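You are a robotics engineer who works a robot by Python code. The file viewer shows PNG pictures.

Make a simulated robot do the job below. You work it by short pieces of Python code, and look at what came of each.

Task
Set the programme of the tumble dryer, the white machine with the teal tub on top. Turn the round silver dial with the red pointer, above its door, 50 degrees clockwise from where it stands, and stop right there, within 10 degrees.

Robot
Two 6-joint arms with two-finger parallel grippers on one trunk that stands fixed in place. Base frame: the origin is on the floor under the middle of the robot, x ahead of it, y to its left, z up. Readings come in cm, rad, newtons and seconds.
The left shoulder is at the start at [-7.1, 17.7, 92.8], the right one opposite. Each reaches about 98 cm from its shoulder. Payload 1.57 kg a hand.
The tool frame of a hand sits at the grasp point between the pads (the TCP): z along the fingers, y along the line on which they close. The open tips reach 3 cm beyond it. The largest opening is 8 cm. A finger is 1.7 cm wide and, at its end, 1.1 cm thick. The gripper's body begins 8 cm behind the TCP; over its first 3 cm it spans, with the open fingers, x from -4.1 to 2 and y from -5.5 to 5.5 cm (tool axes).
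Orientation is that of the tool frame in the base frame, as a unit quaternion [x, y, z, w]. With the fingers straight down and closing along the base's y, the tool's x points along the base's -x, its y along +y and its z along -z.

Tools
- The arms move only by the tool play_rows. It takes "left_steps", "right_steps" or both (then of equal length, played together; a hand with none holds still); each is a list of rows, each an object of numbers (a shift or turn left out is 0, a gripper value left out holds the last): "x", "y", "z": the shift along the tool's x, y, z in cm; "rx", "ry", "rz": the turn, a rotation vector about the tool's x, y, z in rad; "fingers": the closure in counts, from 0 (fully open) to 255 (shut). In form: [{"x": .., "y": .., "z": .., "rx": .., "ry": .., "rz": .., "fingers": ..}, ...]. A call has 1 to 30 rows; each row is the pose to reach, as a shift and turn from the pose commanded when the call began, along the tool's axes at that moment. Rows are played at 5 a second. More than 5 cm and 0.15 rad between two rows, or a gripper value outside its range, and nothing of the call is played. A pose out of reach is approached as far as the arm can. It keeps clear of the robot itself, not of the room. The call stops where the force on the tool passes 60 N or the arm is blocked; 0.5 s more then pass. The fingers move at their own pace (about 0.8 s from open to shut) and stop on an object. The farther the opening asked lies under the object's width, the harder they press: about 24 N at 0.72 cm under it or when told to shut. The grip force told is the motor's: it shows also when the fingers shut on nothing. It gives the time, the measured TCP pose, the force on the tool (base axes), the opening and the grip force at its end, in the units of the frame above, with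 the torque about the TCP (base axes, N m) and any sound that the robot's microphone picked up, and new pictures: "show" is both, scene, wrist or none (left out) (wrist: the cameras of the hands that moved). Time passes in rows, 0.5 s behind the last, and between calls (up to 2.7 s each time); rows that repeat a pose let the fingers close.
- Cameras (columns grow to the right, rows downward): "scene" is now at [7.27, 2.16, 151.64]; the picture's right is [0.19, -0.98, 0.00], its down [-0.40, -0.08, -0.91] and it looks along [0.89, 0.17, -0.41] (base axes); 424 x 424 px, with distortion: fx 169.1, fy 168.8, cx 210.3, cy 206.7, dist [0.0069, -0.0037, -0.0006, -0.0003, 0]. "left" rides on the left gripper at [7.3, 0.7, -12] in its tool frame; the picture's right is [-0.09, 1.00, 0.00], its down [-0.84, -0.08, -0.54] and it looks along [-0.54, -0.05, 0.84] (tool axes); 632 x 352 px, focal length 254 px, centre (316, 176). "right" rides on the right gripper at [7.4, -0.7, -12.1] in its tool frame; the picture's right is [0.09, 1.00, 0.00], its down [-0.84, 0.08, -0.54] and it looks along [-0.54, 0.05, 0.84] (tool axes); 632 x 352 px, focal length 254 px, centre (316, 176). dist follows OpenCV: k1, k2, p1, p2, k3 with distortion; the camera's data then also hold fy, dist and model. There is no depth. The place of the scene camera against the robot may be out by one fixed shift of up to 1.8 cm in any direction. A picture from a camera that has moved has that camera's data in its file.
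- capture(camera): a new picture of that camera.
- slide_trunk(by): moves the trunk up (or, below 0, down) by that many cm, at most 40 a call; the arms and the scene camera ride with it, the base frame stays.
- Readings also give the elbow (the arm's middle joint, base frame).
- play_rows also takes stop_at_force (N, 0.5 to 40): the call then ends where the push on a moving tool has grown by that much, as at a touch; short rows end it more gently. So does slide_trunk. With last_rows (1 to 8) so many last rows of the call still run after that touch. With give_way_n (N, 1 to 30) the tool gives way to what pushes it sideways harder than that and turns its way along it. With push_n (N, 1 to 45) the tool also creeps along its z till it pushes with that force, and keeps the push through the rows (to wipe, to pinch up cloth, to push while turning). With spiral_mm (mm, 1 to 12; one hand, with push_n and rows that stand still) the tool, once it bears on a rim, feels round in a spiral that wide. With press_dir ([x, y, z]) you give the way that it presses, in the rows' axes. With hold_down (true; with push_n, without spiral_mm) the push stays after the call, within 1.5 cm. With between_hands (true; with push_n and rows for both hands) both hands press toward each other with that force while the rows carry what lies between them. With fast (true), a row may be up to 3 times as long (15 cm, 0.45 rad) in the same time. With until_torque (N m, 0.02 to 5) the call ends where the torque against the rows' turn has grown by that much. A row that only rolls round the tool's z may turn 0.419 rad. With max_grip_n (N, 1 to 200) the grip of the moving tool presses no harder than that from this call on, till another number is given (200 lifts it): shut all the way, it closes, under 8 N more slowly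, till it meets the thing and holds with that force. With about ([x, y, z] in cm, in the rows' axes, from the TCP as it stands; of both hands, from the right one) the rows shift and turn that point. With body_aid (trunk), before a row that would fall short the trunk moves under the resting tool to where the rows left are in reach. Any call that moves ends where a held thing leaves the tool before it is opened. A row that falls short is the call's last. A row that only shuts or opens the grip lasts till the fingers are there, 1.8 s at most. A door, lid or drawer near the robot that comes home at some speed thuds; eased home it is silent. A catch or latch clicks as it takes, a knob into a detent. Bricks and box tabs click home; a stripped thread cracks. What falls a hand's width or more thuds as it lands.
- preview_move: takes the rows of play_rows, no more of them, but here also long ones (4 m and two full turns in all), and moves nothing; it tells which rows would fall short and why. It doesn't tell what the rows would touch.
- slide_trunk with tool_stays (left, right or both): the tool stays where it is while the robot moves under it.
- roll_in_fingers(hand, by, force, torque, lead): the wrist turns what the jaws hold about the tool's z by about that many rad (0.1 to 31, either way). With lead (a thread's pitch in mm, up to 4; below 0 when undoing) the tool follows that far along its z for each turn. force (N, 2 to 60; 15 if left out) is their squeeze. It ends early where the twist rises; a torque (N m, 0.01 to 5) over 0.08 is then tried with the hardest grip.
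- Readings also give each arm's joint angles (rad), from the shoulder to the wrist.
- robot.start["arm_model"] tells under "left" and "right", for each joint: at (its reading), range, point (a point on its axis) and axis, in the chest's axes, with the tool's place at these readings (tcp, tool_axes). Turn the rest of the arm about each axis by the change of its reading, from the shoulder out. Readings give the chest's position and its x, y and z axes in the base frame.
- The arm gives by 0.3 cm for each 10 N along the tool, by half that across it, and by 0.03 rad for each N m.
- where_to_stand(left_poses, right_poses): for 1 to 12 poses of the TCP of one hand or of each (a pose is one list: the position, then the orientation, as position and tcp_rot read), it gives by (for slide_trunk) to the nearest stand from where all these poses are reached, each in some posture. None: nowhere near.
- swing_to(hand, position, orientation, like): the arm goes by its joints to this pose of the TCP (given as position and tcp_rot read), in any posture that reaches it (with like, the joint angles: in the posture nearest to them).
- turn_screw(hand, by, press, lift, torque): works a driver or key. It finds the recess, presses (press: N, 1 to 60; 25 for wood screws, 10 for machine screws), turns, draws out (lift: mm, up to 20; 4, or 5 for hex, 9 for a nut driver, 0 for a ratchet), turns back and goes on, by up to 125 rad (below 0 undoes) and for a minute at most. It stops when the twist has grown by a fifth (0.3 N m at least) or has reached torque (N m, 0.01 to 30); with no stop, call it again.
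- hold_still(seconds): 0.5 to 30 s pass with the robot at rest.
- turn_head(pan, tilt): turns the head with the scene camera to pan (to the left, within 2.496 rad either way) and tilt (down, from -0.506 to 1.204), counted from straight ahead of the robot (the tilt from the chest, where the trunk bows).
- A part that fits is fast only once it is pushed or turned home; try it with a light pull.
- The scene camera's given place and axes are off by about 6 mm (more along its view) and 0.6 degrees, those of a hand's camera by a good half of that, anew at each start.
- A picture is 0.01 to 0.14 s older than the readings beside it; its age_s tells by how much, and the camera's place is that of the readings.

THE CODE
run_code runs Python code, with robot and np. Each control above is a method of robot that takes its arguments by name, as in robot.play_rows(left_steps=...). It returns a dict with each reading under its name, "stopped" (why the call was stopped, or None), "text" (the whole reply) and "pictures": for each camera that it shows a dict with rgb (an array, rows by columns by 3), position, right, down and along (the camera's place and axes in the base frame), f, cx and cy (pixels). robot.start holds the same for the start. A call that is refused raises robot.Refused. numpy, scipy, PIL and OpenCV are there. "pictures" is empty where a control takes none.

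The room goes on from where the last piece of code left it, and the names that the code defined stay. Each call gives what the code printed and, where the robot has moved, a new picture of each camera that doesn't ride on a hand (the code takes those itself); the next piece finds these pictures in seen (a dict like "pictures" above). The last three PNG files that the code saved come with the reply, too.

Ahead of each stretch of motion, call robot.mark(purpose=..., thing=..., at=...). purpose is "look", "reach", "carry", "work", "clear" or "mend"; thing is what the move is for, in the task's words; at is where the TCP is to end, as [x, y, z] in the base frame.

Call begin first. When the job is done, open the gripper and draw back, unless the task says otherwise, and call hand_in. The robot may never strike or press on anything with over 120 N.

Request:
begin()

```text
The code runs in /workdir/runs/start0.
t: 0.0
left_position: [30.8, 32.38, 119.2]
left_tcp_rot: [-0.001, 1.0, 0.0, 0.0]
left_contact_force: [0.6, 0.5, 1.0]
left_torque: [0.0, 0.01, 0.0]
left_gripper_width: 8.02
left_finger_force: 0.1
left_joint angles: [0.473, -0.063, 0.0, 0.881, 0.082, 1.412, -0.478]
left_elbow: [-2.83, 16.63, 127.16]
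right_position: [41.2, 4.17, 119.29]
right_tcp_rot: [0.0, 1.0, 0.001, 0.001]
right_contact_force: [0.0, -0.1, 0.4]
right_torque: [-0.01, -0.02, 0.01]
right_gripper_width: 7.98
right_finger_force: 0.1
right_joint angles: [-0.515, 0.541, 0.0, 0.56, -0.089, 1.414, 0.52]
right_elbow: [12.98, -9.23, 119.1]
trunk travel left (down, up): [-21.2, 11.6]
chest position: [-10.09, -0.05, 93.3]
chest axes: [[0.9841, 0.0004, -0.1775], [-0.0004, 1.0, 0.0], [0.1775, 0.0001, 0.9841]]
head pan, tilt: [0.19, 0.424]
at 0 s; pictures: scene
```

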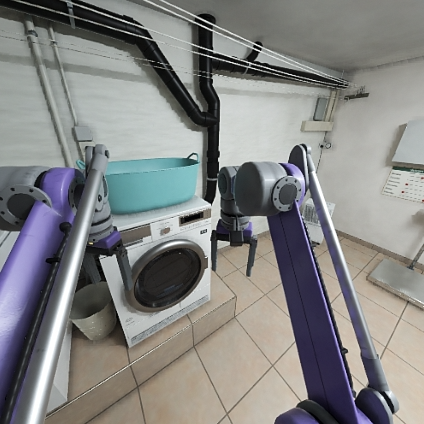

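```python
from PIL import Image
import json
s=robot.start
print({k:(v if k not in('pictures','text') else None) for k,v in s.items()})
p=s['pictures']['scene']
print({k:v for k,v in p.items() if k!='rgb'})
im=Image.fromarray(p['rgb'])
im.resize((1272,1272),Image.LANCZOS).save('s0.png')
im.crop((100,180,230,290)).resize((1300,1100),Image.BICUBIC).save('s0c.png')
```

```text
{'stopped': None, 'text': None, 't': 0.0, 'left_position': [30.8, 32.38, 119.2], 'left_tcp_rot': [-0.001, 1.0, 0.0, 0.0], 'left_contact_force': [0.6, 0.5, 1.0], 'left_torque': [0.0, 0.01, 0.0], 'left_gripper_width': 8.02, 'left_finger_force': 0.1, 'left_joint angles': [0.473, -0.063, 0.0, 0.881, 0.082, 1.412, -0.478], 'left_elbow': [-2.83, 16.63, 127.16], 'right_position': [41.2, 4.17, 119.29], 'right_tcp_rot': [0.0, 1.0, 0.001, 0.001], 'right_contact_force': [0.0, -0.1, 0.4], 'right_torque': [-0.01, -0.02, 0.01], 'right_gripper_width': 7.98, 'right_finger_force': 0.1, 'right_joint angles': [-0.515, 0.541, 0.0, 0.56, -0.089, 1.414, 0.52], 'right_elbow': [12.98, -9.23, 119.1], 'trunk travel left (down, up)': [-21.2, 11.6], 'chest position': [-10.09, -0.05, 93.3], 'chest axes': [[0.9841, 0.0004, -0.1775], [-0.0004, 1.0, 0.0], [0.1775, 0.0001, 0.9841]], 'head pan, tilt': [0.19, 0.424], 'pictures': None, 'arm_model': {'left': {'at': [0.47316, -0.06213, 0.0, 0.88139, 0.08133, 1.41162, -0.47909], 'range': [[-2.25147, 2.25147], [-0.90757, 1.46608], [0.0, 0.0], [0.48869, 2.9147], [-2.86234, 2.86234], [-2.00713, 2.00713], [-3.00197, 3.00197]], 'point': [[3.0, 17.66, -16.19], [3.0, 17.66, 0.0], [2.43, 17.36, 10.28], [1.11, 16.69, 34.25], [22.87, 27.82, 54.41], [31.77, 32.38, 54.41], [32.92, 32.39, 48.01]], 'axis': [[0.0, 0.0, 1.0], [0.0, 0.0, 0.0], [0.0, 0.0, 0.0], [0.0, 0.0, 0.0], [-0.8902, -0.4557, 0.0], [-0.4542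, 0.8872, -0.0813], [-0.1776, -0.0008, 0.9841]], 'slides': [False, False, False, False, False, False, False], 'tcp': [35.67, 32.4, 32.76], 'tool_axes': [[-0.9841, -0.0006, -0.1776], [-0.0007, 1.0, 0.0006], [0.1776, 0.0008, -0.9841]]}, 'right': {'at': [-0.51417, 0.5414, 0.0, 0.56077, -0.08884, 1.41389, 0.52063], 'range': [[-2.25147, 2.25147], [-0.90757, 1.46608], [0.0, 0.0], [0.48869, 2.9147], [-2.86234, 2.86234], [-2.00713, 2.00713], [-3.00197, 3.00197]], 'point': [[3.0, -17.66, -16.19], [3.0, -17.66, 0.0], [7.62, -15.05, 8.82], [18.4, -8.96, 29.41], [33.07, -0.67, 56.24], [41.78, 4.25, 56.24], [42.94, 4.25, 49.84]], 'axis': [[0.0, 0.0, -1.0], [0.0, 0.0, 0.0], [0.0, 0.0, 0.0], [0.0, 0.0, 0.0], [0.8707, 0.4918, 0.0], [-0.4899, 0.8673, -0.0887], [0.1792, 0.0006, -0.9838]], 'slides': [False, False, False, False, False, False, False], 'tcp': [45.72, 4.26, 34.59], 'tool_axes': [[-0.9838, -0.0005, -0.1792], [-0.0006, 1.0, 0.0005], [0.1792, 0.0006, -0.9838]]}}}
{'position': array([  7.27,   2.16, 151.64]), 'right': array([ 0.1903, -0.9817,  0.    ]), 'down': array([-0.404 , -0.0783, -0.9114]), 'along': array([ 0.8947,  0.1734, -0.4116]), 'f': 169.1, 'cx': 210.3, 'cy': 206.7, 'fy': 168.8, 'dist': array([ 0.0069, -0.0037, -0.0006, -0.0003,  0.    ]), 'model': 'radial', 'age_s': 0.05}
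at 0 s; pictures: s0.png, s0c.png
```

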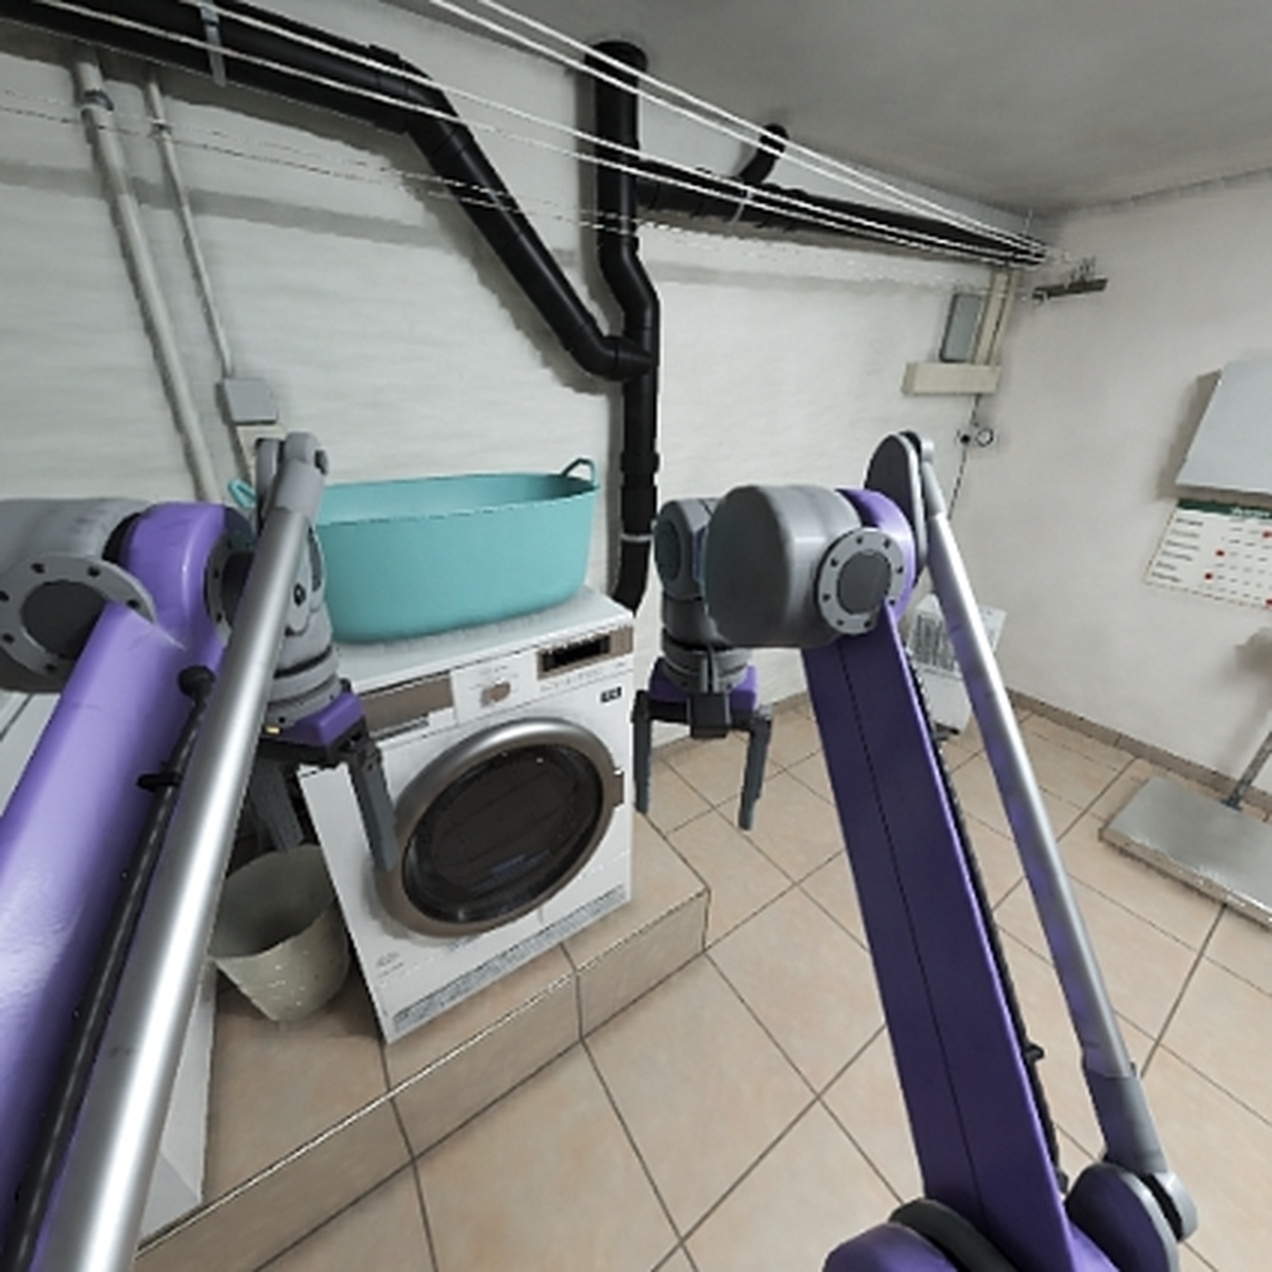

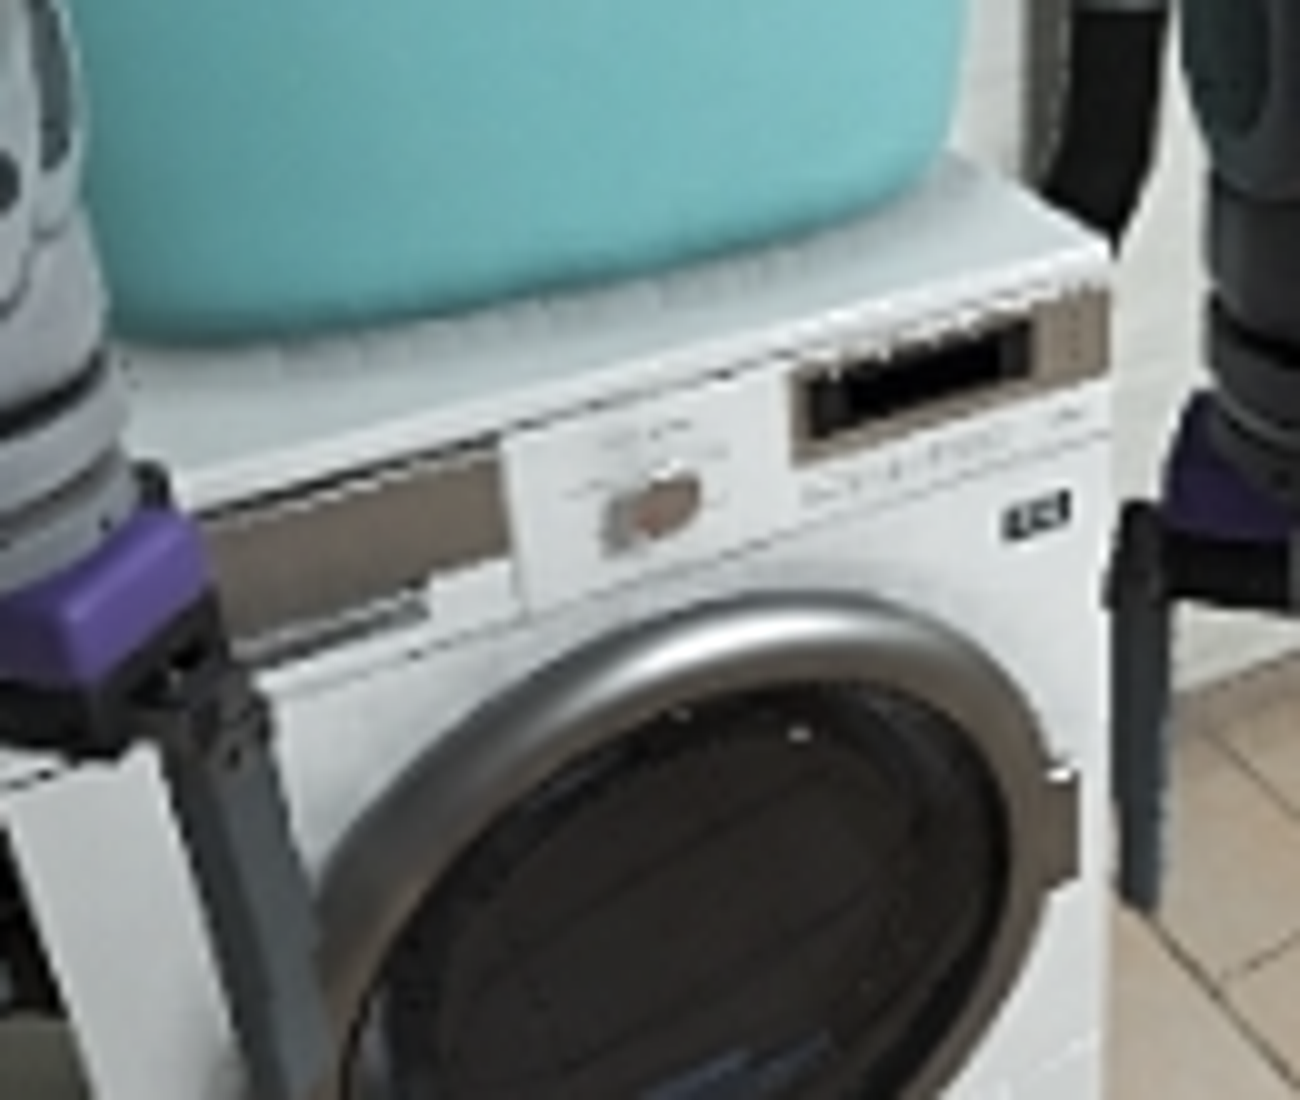

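```python
import cv2
from scipy.spatial.transform import Rotation as Rot
def ray(p,u,v):
    if 'dist' in p and p['dist'] is not None:
        K=np.array([[p['f'],0,p['cx']],[0,p.get('fy',p['f']),p['cy']],[0,0,1]])
        x,y=cv2.undistortPoints(np.array([[[u,v]]],float),K,np.array(p['dist'],float))[0,0]
    else:
        x,y=(u-p['cx'])/p['f'],(v-p['cy'])/p['f']
    d=np.array(p['along'])+x*np.array(p['right'])+y*np.array(p['down'])
    return d/np.linalg.norm(d)
def onz(p,u,v,z):
    d=ray(p,u,v);o=np.array(p['position']);return o+d*(z-o[2])/d[2]
P0=p
f3=lambda u,v:((u+.5)/3-.5,(v+.5)/3-.5)
for uv in [(706,951),(581,1042),(413,1160),(262,1268)]:
    print(uv,onz(p,*f3(*uv),0))
for h in (15,20,22,25,30):
    print(h,[np.round(onz(p,*f3(*uv),h),1) for uv in [(708,889),(577,971),(390,1095),(140,1250),(388,1044),(630,900)]])
for c in('left','right'):
    r=robot.capture(camera=c)
    q=r['pictures'][c]
    print({k:v for k,v in q.items() if k!='rgb'})
    Image.fromarray(q['rgb']).resize((1264,704),Image.BICUBIC).save(c+'0.png')
    globals()['P0'+c]=q
```

```text
(706, 951) [106.81779813  -0.98993728   0.        ]
(581, 1042) [ 7.74367997e+01  2.89727580e+01 -2.84217094e-14]
(413, 1160) [49.36569963 58.46919911  0.        ]
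(262, 1268) [30.00061738 77.98290528  0.        ]
15 [array([115.8,  -0.2,  15. ]), array([85.5, 31.7, 15. ]), array([53.4, 63.5, 15. ]), array([25.1, 93.1, 15. ]), array([61.7, 69.7, 15. ]), array([107.8,  22.2,  15. ])]
20 [array([ 1.118e+02, -1.000e-01,  2.000e+01]), array([82.6, 30.7, 20. ]), array([51.7, 61.2, 20. ]), array([24.5, 89.7, 20. ]), array([59.7, 67.2, 20. ]), array([104.1,  21.5,  20. ])]
22 [array([110.2,  -0. ,  22. ]), array([81.4, 30.2, 22. ]), array([51.1, 60.3, 22. ]), array([24.2, 88.4, 22. ]), array([58.9, 66.2, 22. ]), array([102.6,  21.2,  22. ])]
25 [array([107.9,   0. ,  25. ]), array([79.7, 29.6, 25. ]), array([50.1, 59. , 25. ]), array([23.8, 86.4, 25. ]), array([57.7, 64.7, 25. ]), array([100.4,  20.7,  25. ])]
30 [array([1.039e+02, 1.000e-01, 3.000e+01]), array([76.9, 28.5, 30. ]), array([48.4, 56.8, 30. ]), array([23.2, 83.1, 30. ]), array([55.7, 62.3, 30. ]), array([96.7, 20. , 30. ])]
{'position': array([ 23.53,  33.09, 131.32]), 'right': array([9.040e-02, 9.959e-01, 9.000e-04]), 'down': array([ 0.8368, -0.0764,  0.5422]), 'along': array([ 0.5401, -0.0483, -0.8402]), 'f': 253.6, 'cx': 316.0, 'cy': 176.0, 'age_s': 0.034}
{'position': array([ 33.83,   3.61, 131.28]), 'right': array([-9.390e-02,  9.956e-01,  3.000e-04]), 'down': array([0.8361, 0.0788, 0.5429]), 'along': array([ 0.5404,  0.0511, -0.8398]), 'f': 253.6, 'cx': 316.0, 'cy': 176.0, 'age_s': 0.032}
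at 0 s; pictures: left0.png, right0.png
```

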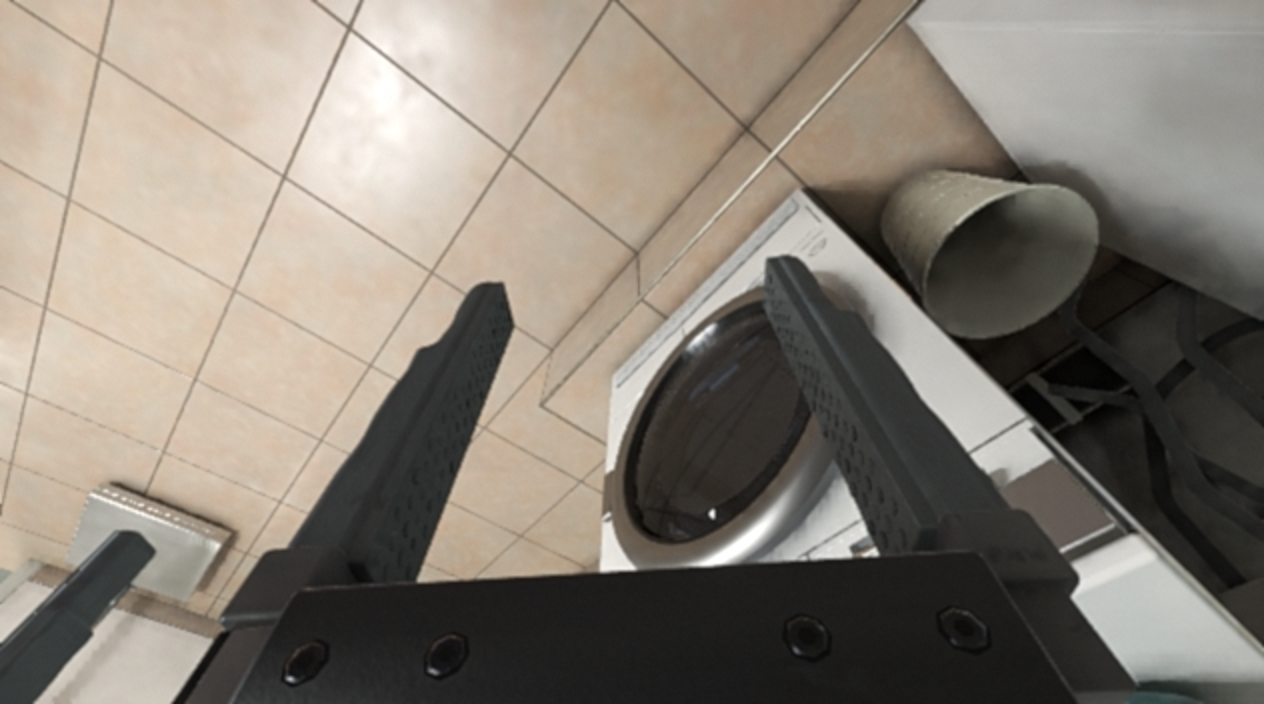

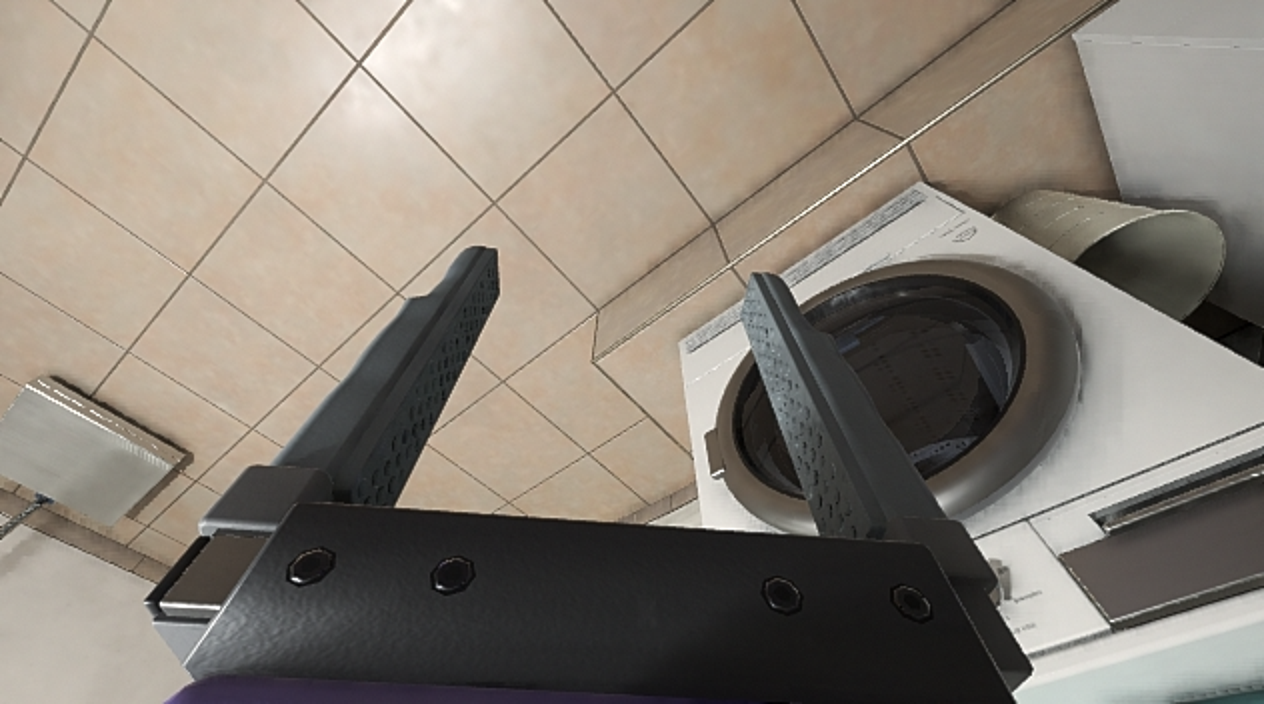

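```python
def tri(obs):
    A=np.zeros((3,3));b=np.zeros(3)
    for p,(u,v) in obs:
        d=ray(p,u,v);M=np.eye(3)-np.outer(d,d);A+=M;b+=M@np.array(p['position'])
    X=np.linalg.solve(A,b)
    res=[np.linalg.norm(np.cross(ray(p,*uv),X-np.array(p['position']))) for p,uv in obs]
    return np.round(X,2),np.round(res,2)
f2=lambda u,v:((u+.5)/2-.5,(v+.5)/2-.5)
fc=lambda u,v:((u+.5)/10-.5+100,(v+.5)/10-.5+180)
print('BL',tri([(P0,f3(388,1044)),(P0left,f2(801,189)),(P0right,f2(921,181))]))
print('BR',tri([(P0,f3(630,900)),(P0left,f2(612,376)),(P0right,f2(679,343))]))
print('seam',tri([(P0,fc(527,615)),(P0right,f2(1029,520))]))
print('brownUR',tri([(P0,fc(500,437)),(P0right,f2(1113,631))]))
print('brownLR',tri([(P0,fc(510,555)),(P0right,f2(1058,556))]))
print('seam left',tri([(P0,fc(2,793)),(P0left,f2(1030,418))]))
print('plinth',tri([(P0,f3(708,889)),(P0left,f2(541,404)),(P0right,f2(593,361))]))
print('dial',tri([(P0,fc(660,508)),(P0right,f2(985,583))]))
print(ray(P0,*fc(665,508)))
Image.fromarray(P0right['rgb']).crop((460,240,600,340)).resize((1400,1000),Image.BICUBIC).save('r0c.png')
```

```text
BL (array([54.86, 63.38, 28.53]), array([1.49, 1.22, 0.61]))
BR (array([98.22, 20.9 , 26.29]), array([1.1 , 0.55, 0.56]))
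seam (array([ 67.95,  42.47, 102.09]), array([0.86, 0.86]))
brownUR (array([ 69.19,  43.3 , 111.22]), array([0.84, 0.84]))
brownLR (array([ 68.82,  43.46, 104.95]), array([0.76, 0.76]))
seam left (array([67.47, 76.54, 85.69]), array([0.95, 0.95]))
plinth (array([107.76,   0.3 ,  23.29]), array([1.18, 0.48, 0.76]))
dial (array([ 70.01,  36.06, 107.45]), array([1.03, 1.03]))
[ 0.75579537  0.40184561 -0.51700432]
at 0 s; pictures: r0c.png
```

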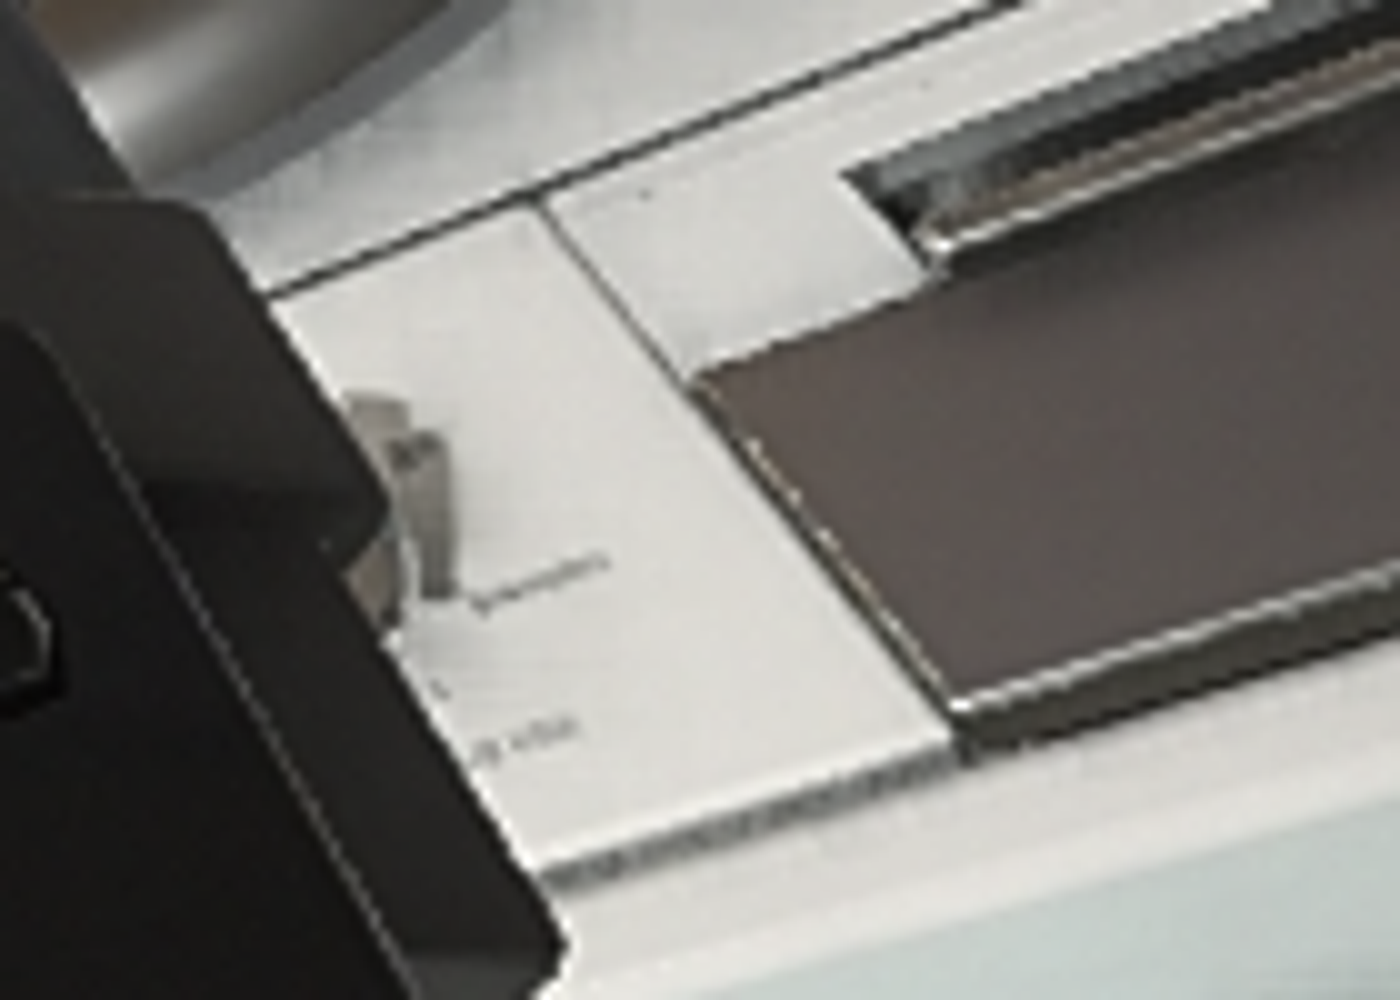

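```python
from scipy.optimize import least_squares
def proj(p,X):
    d=np.array(X)-np.array(p['position'])
    x=d@np.array(p['right'])/(d@np.array(p['along']));y=d@np.array(p['down'])/(d@np.array(p['along']))
    if 'dist' in p:
        k1,k2,p1,p2,k3=p['dist'];r2=x*x+y*y;k=1+k1*r2+k2*r2*r2
        x,y=x*k+2*p1*x*y+p2*(r2+2*x*x),y*k+p1*(r2+2*y*y)+2*p2*x*y
    return np.array([p['cx']+p['f']*x,p['cy']+p.get('fy',p['f'])*y])
def adj(p,dp,dr):
    q=dict(p);R=Rot.from_rotvec(dr)
    q['position']=np.array(p['position'])+dp
    for k in('right','down','along'):q[k]=R.apply(np.array(p[k]))
    return q
pts={'BL':[(0,f3(388,1044)),(1,f2(801,189)),(2,f2(921,181))],
'BR':[(0,f3(630,900)),(1,f2(612,376)),(2,f2(679,343))],
'seam':[(0,fc(527,615)),(2,f2(1028,519))],
'bUR':[(0,fc(500,445)),(2,f2(1111,622))],
'bLR':[(0,fc(510,555)),(2,f2(1058,556))],
'pl':[(0,f3(708,889)),(1,f2(541,404)),(2,f2(593,361))],
'pl2':[(0,f3(577,971)),(1,f2(641,297)),(2,f2(729,265))],
'pl3':[(0,f3(390,1095)),(1,f2(774,155)),(2,f2(905,142))],
'F1':[(0,f3(706,951)),(1,f2(552,349)),(2,f2(597,312))],
'F2':[(0,f3(581,1042)),(1,f2(637,253)),(2,f2(714,224))],
'F3':[(0,f3(413,1160)),(1,f2(748,128)),(2,f2(856,118))],
'F4':[(0,f3(819,1097)),(1,f2(510,154)),(2,f2(613,92))],
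}
names=list(pts);cams=[P0,P0left,P0right]
X0=np.array([tri([(cams[c],uv) for c,uv in pts[n]])[0] for n in names])
def fun(x):
    cs=[adj(cams[i],x[6*i:6*i+3],x[6*i+3:6*i+6]) for i in range(3)]
    X=x[18:].reshape(-1,3);r=[]
    for n,Xi in zip(names,X):
        for c,uv in pts[n]: r+=list((proj(cs[c],Xi)-uv)/0.6)
        if n[0]=='F': r.append(Xi[2]/0.3)
    for i,(a,b) in enumerate([(1.1,.01),(.3,.006),(.3,.006)]):
        r+=list(x[6*i:6*i+3]/a)+list(x[6*i+3:6*i+6]/b)
    return np.array(r)
sol=least_squares(fun,np.r_[np.zeros(18),X0.ravel()])
print(np.round(sol.x[:18].reshape(3,6),3),sol.cost)
XX=dict(zip(names,sol.x[18:].reshape(-1,3)))
for n in names:print(n,np.round(XX[n],1))
for a,b in(('BL','BR'),('pl3','pl'),('F3','F1')):
    d=XX[b]-XX[a];print(np.degrees(np.arctan2(d[1],d[0]))+90)
S=adj(P0,sol.x[:3],sol.x[3:6])
yaw=np.radians(44.5);n=np.array([np.cos(yaw),np.sin(yaw),0])
print({k:round(XX[k]@n,1) for k in names})
d=ray(S,*fc(665,508));o=S['position']
for off in (0,1.5,3):print(o+d*((XX['seam']@n-off)-o@n)/(d@n))
```

```text
[[-1.0463e+01  3.7520e+00 -4.1500e+00  6.1000e-02 -1.3000e-02 -1.1900e-01]
 [ 8.2000e-01  1.9400e-01  2.6800e-01 -1.3000e-02  6.0000e-03  3.1000e-02]
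 [-4.1000e-02 -4.7300e-01 -1.4300e-01 -5.0000e-03 -6.0000e-03  2.6000e-02]] 2798.795304928768
BL [54.  64.5 26.9]
BR [102.4  22.2  17.8]
seam [68.2 44.6 99.5]
bUR [ 66.8  43.  110.2]
bLR [ 68.2  44.7 103.4]
pl [116.7  -0.6   9.1]
pl2 [79.4 31.4 18. ]
pl3 [47.4 59.7 24.3]
F1 [104.1   1.   -0.5]
F2 [74.9 30.2 -0.3]
F3 [46.6 59.2  0.1]
F4 [52.1 -5.   0.9]
48.86987092574654
48.93795742713767
44.609737987312954
{'BL': np.float64(83.7), 'BR': np.float64(88.6), 'seam': np.float64(79.9), 'bUR': np.float64(77.8), 'bLR': np.float64(80.0), 'pl': np.float64(82.8), 'pl2': np.float64(78.6), 'pl3': np.float64(75.7), 'F1': np.float64(74.9), 'F2': np.float64(74.6), 'F3': np.float64(74.8), 'F4': np.float64(33.6)}
[ 74.19398618  38.50032588 101.06447473]
[ 72.70649724  37.87392833 101.95684064]
[ 71.2190083   37.24753078 102.84920654]
at 0 s; pictures: none, as the robot has not moved
```

```python
for nme in names:
    print(nme,tri([(cams[c],uv) for c,uv in pts[nme]]))
    if nme[0]=='F':print([np.round(onz(cams[c],*uv,0),1) for c,uv in pts[nme]])
```

```text
BL (array([54.86, 63.38, 28.53]), array([1.49, 1.22, 0.61]))
BR (array([98.22, 20.9 , 26.29]), array([1.1 , 0.55, 0.56]))
seam (array([ 68.02,  42.52, 101.97]), array([0.9, 0.9]))
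bUR (array([ 68.63,  43.03, 111.  ]), array([0.96, 0.96]))
bLR (array([ 68.82,  43.46, 104.95]), array([0.76, 0.76]))
pl (array([107.76,   0.3 ,  23.29]), array([1.18, 0.48, 0.76]))
pl2 (array([77.47, 29.67, 25.58]), array([1.72, 1.15, 0.8 ]))
pl3 (array([48.12, 58.18, 27.15]), array([1.18, 1.05, 0.5 ]))
F1 (array([108.21,  -0.48,  -4.53]), array([1.44, 0.91, 0.54]))
[array([106.8,  -1. ,   0. ]), array([104.4,   1.1,   0. ]), array([ 1.052e+02, -1.000e-01,  0.000e+00])]
F2 (array([76.27, 29.27,  0.28]), array([1.03, 0.69, 0.4 ]))
[array([77.4, 29. , -0. ]), array([75.8, 29.7,  0. ]), array([75.9, 29.3,  0. ])]
F3 (array([47.34, 57.73,  2.41]), array([1.34, 1.3 , 0.54]))
[array([49.4, 58.5,  0. ]), array([46.7, 58.9,  0. ]), array([47.4, 58.2,  0. ])]
F4 (array([38.52,  2.37, 74.  ]), array([16.17, 16.59,  1.19]))
[array([ 77.4, -29.2,   0. ]), array([47.3,  0.8,  0. ]), array([47.3,  0.4,  0. ])]
at 0 s; pictures: none, as the robot has not moved
```

```python
pts['F4']=pts['F4'][1:]
pts['F5']=[(0,f3(819,1097)),(1,f2(286,177)),(2,f2(359,64))]
print([np.round(onz(cams[c],*uv,0),1) for c,uv in pts['F5']])
pts['F5']=pts['F5'][1:]
pts['F6']=[(0,f3(819,1097)),(1,f2(234,291)),(2,f2(265,180))]
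print([np.round(onz(cams[c],*uv,0),1) for c,uv in pts['F6']])
names=list(pts)
X0=np.array([tri([(cams[c],uv) for c,uv in pts[n_]])[0] for n_ in names])
sol=least_squares(fun,np.r_[np.zeros(18),X0.ravel()],loss='soft_l1')
print(np.round(sol.x[:18].reshape(3,6),3),sol.cost)
XX=dict(zip(names,sol.x[18:].reshape(-1,3)))
for n_ in names:print(n_,np.round(XX[n_],1))
for a,b in(('BL','BR'),('pl3','pl'),('F3','F1')):
    d=XX[b]-XX[a];print(np.degrees(np.arctan2(d[1],d[0]))+90)
S=adj(P0,sol.x[:3],sol.x[3:6])
print({k:round(XX[k]@n,1) for k in names})
d=ray(S,*fc(665,508));o=S['position']
for off in (0,1.5,3):print(o+d*((XX['seam']@n-off)-o@n)/(d@n))
```

```text
[array([ 77.4, -29.2,   0. ]), array([ 47.6, -56.6,   0. ]), array([ 47., -57.,   0.])]
[array([ 77.4, -29.2,   0. ]), array([ 76.8, -85.9,   0. ]), array([ 75.4, -85.7,   0. ])]
[[-4.712e+00  2.131e+00  1.100e-02 -2.000e-03 -8.000e-03 -1.700e-02]
 [-1.000e-02 -2.000e-02 -8.500e-02  3.000e-03  1.000e-03 -1.000e-03]
 [ 9.400e-02 -5.400e-02  6.600e-02  6.000e-03  2.000e-03  7.000e-03]] 185.691144151705
BL [54.3 65.  26.7]
BR [96.8 21.6 27. ]
seam [71.9 48.2 97.3]
bUR [ 72.   48.2 107.9]
bLR [ 72.6  48.9 101.1]
pl [106.5   1.2  23.5]
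pl2 [77.  30.6 24.2]
pl3 [47.6 59.8 24.7]
F1 [ 1.043e+02  1.100e+00 -1.000e-01]
F2 [75.5 30.1 -0. ]
F3 [46.8 59.3 -0. ]
F4 [47.1  1.2 -0. ]
F5 [ 47.3 -56.   -0. ]
F6 [ 76.3 -84.4   0.1]
44.389006598047004
45.099419116635026
44.6681946714176
{'BL': np.float64(84.3), 'BR': np.float64(84.2), 'seam': np.float64(85.1), 'bUR': np.float64(85.1), 'bLR': np.float64(86.0), 'pl': np.float64(76.8), 'pl2': np.float64(76.4), 'pl3': np.float64(75.9), 'F1': np.float64(75.2), 'F2': np.float64(74.9), 'F3': np.float64(74.9), 'F4': np.float64(34.4), 'F5': np.float64(-5.5), 'F6': np.float64(-4.7)}
[ 77.66575563  42.31648348 101.47971321]
[ 76.26140178  41.60548705 102.41780392]
[ 74.85704792  40.89449063 103.35589463]
at 0 s; pictures: none, as the robot has not moved
```

```python
pts['F6']=pts['F6'][1:]
pts['F7']=[(0,f3(819,1097)),(1,f2(432,272)),(2,f2(495,203))]
names=list(pts)
X0=np.array([tri([(cams[c],uv) for c,uv in pts[n_]])[0] for n_ in names])
sol=least_squares(fun,np.r_[np.zeros(18),X0.ravel()])
print(np.round(sol.x[:18].reshape(3,6),3),sol.cost)
XX=dict(zip(names,sol.x[18:].reshape(-1,3)))
for n_ in names:print(n_,np.round(XX[n_],1))
for a,b in(('BL','BR'),('pl3','pl'),('F3','F1')):
    d=XX[b]-XX[a];print(np.degrees(np.arctan2(d[1],d[0]))+90)
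S=adj(P0,sol.x[:3],sol.x[3:6]);BA=sol.x[:18].copy()
print({k:round(XX[k]@n,1) for k in names})
d=ray(S,*fc(665,508));o=S['position']
for off in (0,1.5,3):print(o+d*((XX['seam']@n-off)-o@n)/(d@n))

from scipy.spatial.transform import Slerp
up=np.array([0,0,1.]);lft=np.cross(up,n)
def toolR(roll,nn=None):
    nn=n if nn is None else nn
    x=-up-(-up@nn)*nn;x/=np.linalg.norm(x)
    R=Rot.from_matrix(np.c_[x,np.cross(nn,x),nn])
    return R*Rot.from_rotvec([0,0,np.radians(roll)])
def row(p0,R0,p,R,f=None):
    s=R0.inv().apply(np.array(p)-p0);r=(R0.inv()*R).as_rotvec()
    d=dict(zip(('x','y','z','rx','ry','rz'),map(float,np.r_[s,r])))
    if f is not None:d['fingers']=f
    return d
pL=np.array(robot.start['left_position']);RL=Rot.from_quat(robot.start['left_tcp_rot'])
D=np.array([75,40,103.])
for roll in(-25,0,20,45,90,155):
    R=toolR(roll)
    rows=[row(pL,RL,D-16*n,R),row(pL,RL,D-1*n,R),row(pL,RL,D-1*n,toolR(roll+55))]
    print(roll,robot.preview_move(left_steps=rows)['text'])
```

```text
[[-1.063e+00  1.710e-01 -7.910e-01  0.000e+00  2.000e-03  1.000e-02]
 [ 9.000e-03 -1.220e-01 -9.200e-02  1.000e-03 -1.000e-03 -6.000e-03]
 [ 7.000e-02  1.090e-01  1.710e-01  1.000e-03  1.000e-03  3.000e-03]] 10.162306671384512
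BL [54.7 64.4 26.8]
BR [96.2 21.1 28.3]
seam [69.9 45.5 99.2]
bUR [ 69.7  45.2 109.4]
bLR [ 70.4  46.1 102.8]
pl [105.1   1.   25.8]
pl2 [76.8 30.  25.3]
pl3 [47.9 59.2 25.1]
F1 [104.8   0.4  -0. ]
F2 [75.7 29.6  0. ]
F3 [47.1 58.8 -0. ]
F4 [47.2  0.7 -0. ]
F5 [ 47.1 -56.6  -0. ]
F6 [ 75.7 -85.5   0.1]
F7 [ 75.8 -27.9   0. ]
43.767176633325306
44.505472173269716
44.69570088220524
{'BL': np.float64(84.1), 'BR': np.float64(83.4), 'seam': np.float64(81.8), 'bUR': np.float64(81.4), 'bLR': np.float64(82.6), 'pl': np.float64(75.7), 'pl2': np.float64(75.8), 'pl3': np.float64(75.6), 'F1': np.float64(75.0), 'F2': np.float64(74.7), 'F3': np.float64(74.8), 'F4': np.float64(34.2), 'F5': np.float64(-6.1), 'F6': np.float64(-5.9), 'F7': np.float64(34.5)}
[ 75.3268019   40.01757375 103.10064936]
[ 73.95745594  39.27095303 104.04660442]
[ 72.58810999  38.5243323  104.99255948]
-25 every row is in reach
0 every row is in reach
20 every row is in reach
45 every row is in reach
90 every row is in reach
155 left hand would fall short: row 1, 2 (row 1: the arm would meet the other arm; short by 17.3 cm and 1.082 rad; another posture of the arm reaches the last pose; with body_aid the robot looks for a place from which the rows are in reach)
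at 0 s; pictures: scene
```

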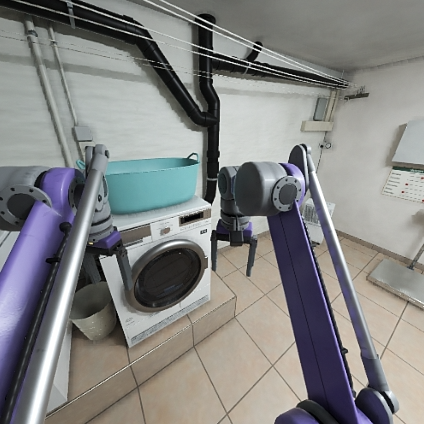

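```python
D=np.array([74.5,39.5,103.7])
R1=toolR(0);p1=D-13*n
def ease(t):return 0.5*t+0.5*(3*t*t-2*t**3)
def path(p0,R0,p1,R1,N,back=0,f=None):
    sl=Slerp([0,1],Rot.concatenate([R0,R1]));e=np.array([0,0,back])
    w0=p0-R0.apply(e);w1=p1-R1.apply(e);rows=[]
    for i in range(1,N+1):
        t=ease(i/N);R=sl(min(t,1));p=w0+(w1-w0)*t+R.apply(e)
        rows.append(row(p0,R0,p,R,f))
    return rows
rows=path(pL,RL,p1,R1,16,back=12)
for r_ in rows:
    pp=pL+RL.apply([r_['x'],r_['y'],r_['z']]);RR=RL*Rot.from_rotvec([r_['rx'],r_['ry'],r_['rz']])
    print(np.round(pp,1),np.round(pp-RR.apply([0,0,22]),1),round(pp@n,1))
print(robot.preview_move(left_steps=rows))
```

```text
[ 32.4  32.3 118.2] [ 31.2  31.8 140.2] 45.7
[ 34.4  32.2 117. ] [ 31.7  31.  138.8] 47.1
[ 36.8  32.  115.7] [ 32.4  30.  137.1] 48.7
[ 39.5  31.9 114.2] [ 33.2  28.9 135.1] 50.6
[ 42.4  31.9 112.8] [ 34.1  27.6 132.8] 52.5
[ 45.3  31.8 111.5] [ 35.1  26.3 130.2] 54.6
[ 48.2  31.7 110.2] [ 36.3  24.9 127.4] 56.6
[ 51.1  31.7 109.1] [ 37.6  23.4 124.4] 58.6
[ 53.8  31.6 108.1] [ 39.1  22.  121.4] 60.5
[ 56.2  31.5 107.1] [ 40.6  20.6 118.3] 62.2
[ 58.4  31.4 106.4] [ 42.3  19.4 115.2] 63.7
[ 60.4  31.2 105.6] [ 43.9  18.2 112.3] 64.9
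[ 62.  31. 105.] [ 45.6  17.1 109.6] 66.0
[ 63.4  30.8 104.5] [ 47.1  16.2 107.3] 66.8
[ 64.4  30.6 104.1] [ 48.4  15.5 105.3] 67.4
[ 65.2  30.4 103.7] [ 49.5  15.  103.7] 67.8
{'stopped': None, 'text': 'every row is in reach', 'every row is in reach': '', 'pictures': {}}
at 0 s; pictures: scene
```

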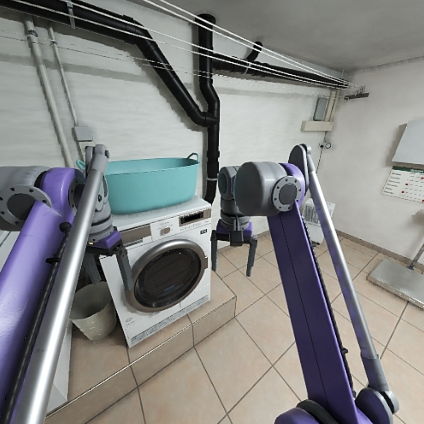

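```python
for dv in([0,-3,0],[0,-6,0],[0,0,3],[0,-3,3],[0,-6,6],[0,0,6]):
    rr=path(pL,RL,p1+np.array(dv),R1,16,back=12)
    print(dv,robot.preview_move(left_steps=rr)['text'])
# where the link bar lies against the wrist
C=np.array(robot.start['chest position']);CA=np.array(robot.start['chest axes']).T
am=robot.start['arm_model']
def armpt(side,o):
    P=np.array(am[side]['point'][4]);a=np.array(am[side]['point'][5])-P;a/=np.linalg.norm(a)
    return C+CA@(P+o[0]*a+o[1]*np.cross(up,a)+o[2]*up)
for sg in(1,-1):
    s_=least_squares(lambda o:np.r_[proj(S,armpt('left',o))-f3(305,460),proj(S,armpt('right',o*[1,sg,1]))-f3(920,450)],[0,0,0.])
    print(sg,s_.x,s_.cost)
```

```text
[0, -3, 0] every row is in reach
[0, -6, 0] every row is in reach
[0, 0, 3] every row is in reach
[0, -3, 3] every row is in reach
[0, -6, 6] left hand would fall short: row 13, 14, 15, 16 (row 13: the arm would meet the other arm; short by 1.3 cm and 0.087 rad; another posture of the arm reaches the last pose; with body_aid the robot looks for a place from which the rows are in reach)
[0, 0, 6] every row is in reach
1 [ 0.07383377 -7.29106858  5.92402794] 0.007036950760364685
-1 [-17.69800497 -11.75280003   4.27031796] 534.7482370134528
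at 0 s; pictures: scene
```

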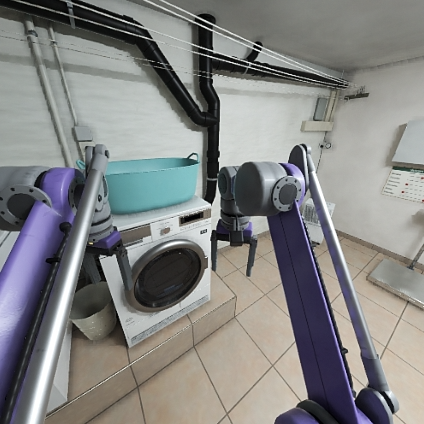

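```python
def leftarm(p,R):
    w=CA.T@(p-R.apply([0,0,22])-C);sh=np.array([3,17.66,0])
    a=w-sh;a[2]=0;a/=np.linalg.norm(a);j5=w-10*a
    r=(j5-sh)@a;h=j5[2];L=np.hypot(r,h)
    ang=np.arctan2(h,r)+np.arccos((34.3**2+L*L-31.7**2)/(2*34.3*L))
    el=sh+34.3*(np.cos(ang)*a+np.sin(ang)*up)
    off=-7.3*np.cross(up,a)+5.9*up
    return [C+CA@q for q in(el,j5,el+off,j5+off)]
obst=np.array([[41.2,8.9,z] for z in np.arange(116.3,128,.5)]+[[x,9.7,z] for x in(39,42,45.3) for z in(127,130,133)]+[[33.8,5.6,131.3]])
def clear(p,R):
    el,j5,b0,b1=leftarm(p,R)
    seg=np.r_[np.linspace(b0,b1,60),np.linspace(b1,j5-7.3*np.array([0,1,0]),10)]
    return np.linalg.norm(seg[:,None]-obst[None],axis=2).min()
def poses(p0,R0,rows):
    return [(p0+R0.apply([r_['x'],r_['y'],r_['z']]),R0*Rot.from_rotvec([r_['rx'],r_['ry'],r_['rz']])) for r_ in rows]
for yw,dist,back in((44.5,13,12),(44.5,11,0),(36,12,12),(36,12,22),(32,12,12),(32,12,22),(28,12,15)):
    nn=np.array([np.cos(np.radians(yw)),np.sin(np.radians(yw)),0])
    R1=toolR(0,nn);p1=D-dist*(n+nn)/2
    rr=path(pL,RL,p1,R1,16,back=back)
    print(yw,dist,back,np.round(p1,1),np.round([clear(*q) for q in poses(pL,RL,rr)],1), np.round([clear(*q) for q in poses(p1,R1,path(p1,R1,D-n,toolR(0),5))],1))
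```

```text
44.5 13 12 [ 65.2  30.4 103.7] [21.3 20.  18.6 17.  15.3 13.4 11.6  9.9  8.9  7.4  7.   6.3  4.6  3.4
  3.9  4.8] [4.1 3.7 4.2 5.  5.7]
44.5 11 0 [ 66.7  31.8 103.7] [21.6 20.8 19.8 18.5 17.  15.3 13.4 11.4  9.6  8.9  7.6  7.3  5.1  3.1
  3.3  4.1] [3.8 3.8 4.4 5.2 5.7]
36 12 12 [ 65.4  31.8 103.7] [21.3 20.2 19.  17.5 16.  14.2 12.7 11.5 10.2  8.9  8.5  8.2  6.7  5.6
  5.5  6. ] [5.5 5.1 5.1 5.4 5.7]
36 12 22 [ 65.4  31.8 103.7] [21.1 19.7 18.  16.2 14.3 12.4 11.   9.8  8.5  7.8  8.1  6.9  5.8  5.2
  5.4  6. ] [5.5 5.1 5.1 5.4 5.7]
32 12 12 [ 65.1  32.1 103.7] [21.4 20.3 19.1 17.8 16.2 14.6 13.1 12.1 11.   9.7  9.4  9.2  7.9  6.9
  6.7  7. ] [6.4 5.8 5.6 5.6 5.7]
32 12 22 [ 65.1  32.1 103.7] [21.1 19.8 18.2 16.4 14.6 12.9 11.6 10.5  9.3  8.7  9.1  8.1  7.1  6.5
  6.6  7. ] [6.4 5.8 5.6 5.6 5.7]
28 12 15 [ 64.9  32.5 103.7] [21.3 20.3 19.  17.6 16.  14.4 13.1 12.2 11.2 10.2 10.1  9.9  8.9  8.
  7.9  8.2] [7.4 6.6 6.  5.8 5.7]
at 0 s; pictures: none, as the robot has not moved
```

```python
yw=34;nn=np.array([np.cos(np.radians(yw)),np.sin(np.radians(yw)),0])
R1=toolR(0,nn);p1=D-12*(n+nn)/2
rows=path(pL,RL,p1,R1,16,back=12)
pv=robot.preview_move(left_steps=rows)['text'];print(pv)
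if pv.startswith('every row'):
    robot.mark(purpose='reach',thing='round silver dial of the tumble dryer',at=[float(v) for v in p1])
    r1=robot.play_rows(left_steps=rows,show='both')
    print(r1['text'])
    L1=robot.capture(camera='left')['pictures']['left']
    Image.fromarray(L1['rgb']).resize((1264,704),Image.BICUBIC).save('l1.png')
```

```text
every row is in reach
t: 3.6
left_position: [65.45, 32.11, 103.66]
left_tcp_rot: [-0.207, 0.676, 0.208, 0.676]
left_contact_force: [0.0, 0.0, 0.1]
left_torque: [-0.01, -0.01, 0.01]
left_gripper_width: 8.02
left_finger_force: 0.1
left_joint angles: [0.038, 0.361, 0.0, 1.951, -1.845, 0.583, 1.902]
left_elbow: [10.47, 18.25, 122.09]
right_position: [41.24, 4.18, 119.28]
right_tcp_rot: [0.0, 1.0, 0.001, 0.001]
right_contact_force: [-0.3, 0.1, -0.3]
right_torque: [0.0, 0.01, 0.01]
right_gripper_width: 7.98
right_finger_force: 0.1
right_joint angles: [-0.515, 0.546, 0.0, 0.557, -0.089, 1.414, 0.52]
right_elbow: [13.58, -8.82, 118.97]
left joints allow a turn about the tool's z of: [4.887, -1.047]
trunk travel left (down, up): [-21.2, 11.6]
chest position: [-10.05, -0.04, 93.31]
chest axes: [[0.9841, 0.0, -0.1779], [0.0, 1.0, -0.0001], [0.1779, 0.0001, 0.9841]]
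head pan, tilt: [0.19, 0.424]
at 4 s; pictures: scene, l1.png
```

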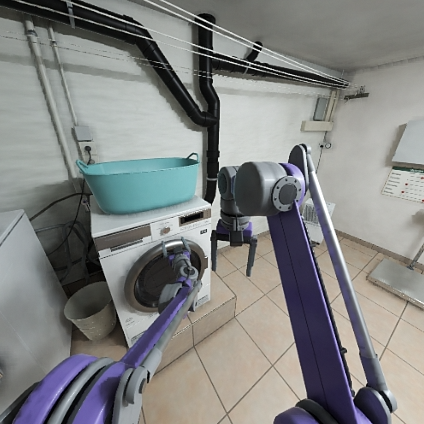

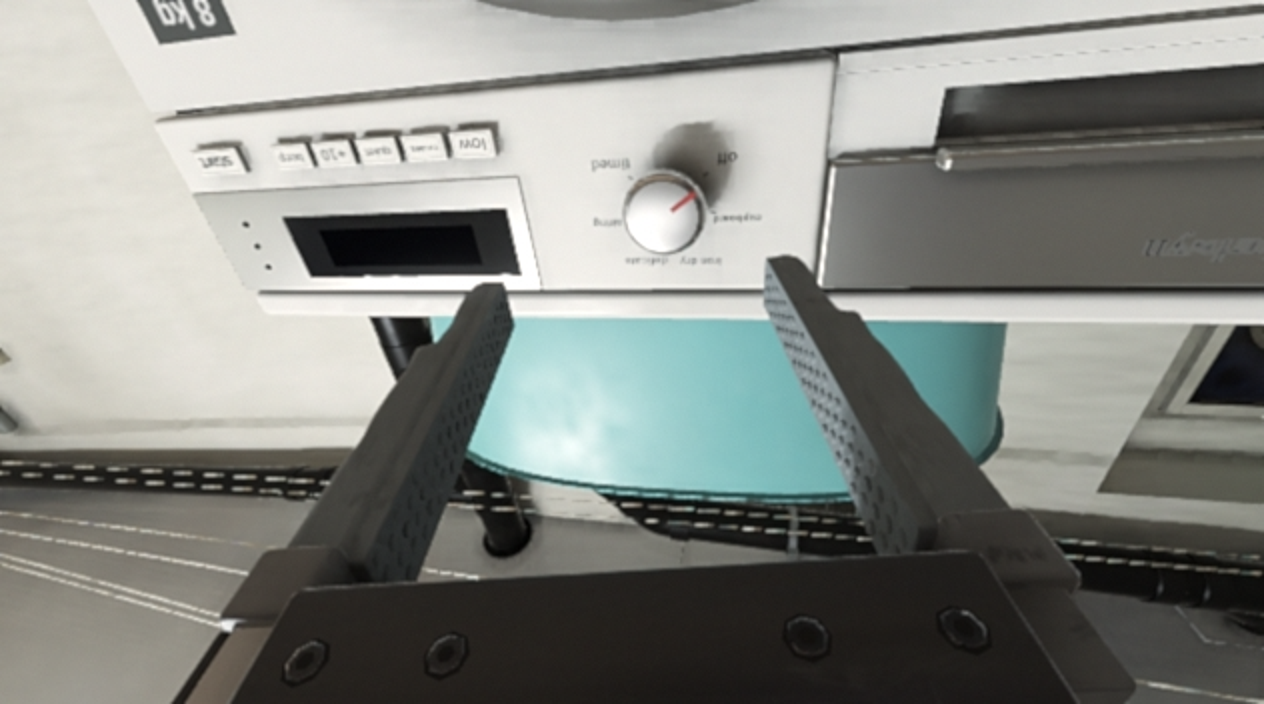

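```python
print({k:v for k,v in L1.items() if k!='rgb'})
def avg(cam,k=6):
    ps=[robot.capture(camera=cam)['pictures'][cam] for _ in range(k)]
    q=dict(ps[-1]);q['rgb']=np.mean([a['rgb'] for a in ps],0).round().astype(np.uint8);return q
L1=avg('left');S1=avg('scene');Rr1=avg('right',2)
Image.fromarray(L1['rgb']).crop((280,50,400,150)).resize((1200,1000),Image.BICUBIC).save('l1c.png')
Image.fromarray(L1['rgb']).crop((390,10,510,160)).resize((960,1200),Image.BICUBIC).save('l1d.png')
Image.fromarray(S1['rgb']).crop((85,195,225,275)).resize((1400,800),Image.BICUBIC).save('s1c.png')
```

```text
{'position': array([55.19, 25.89, 96.32]), 'right': array([-0.5592,  0.8238,  0.0937]), 'down': array([-0.4058, -0.3706,  0.8355]), 'along': array([0.7229, 0.4292, 0.5415]), 'f': 253.6, 'cx': 316.0, 'cy': 176.0, 'age_s': 0.051}
at 4 s; pictures: l1c.png, l1d.png, s1c.png
```

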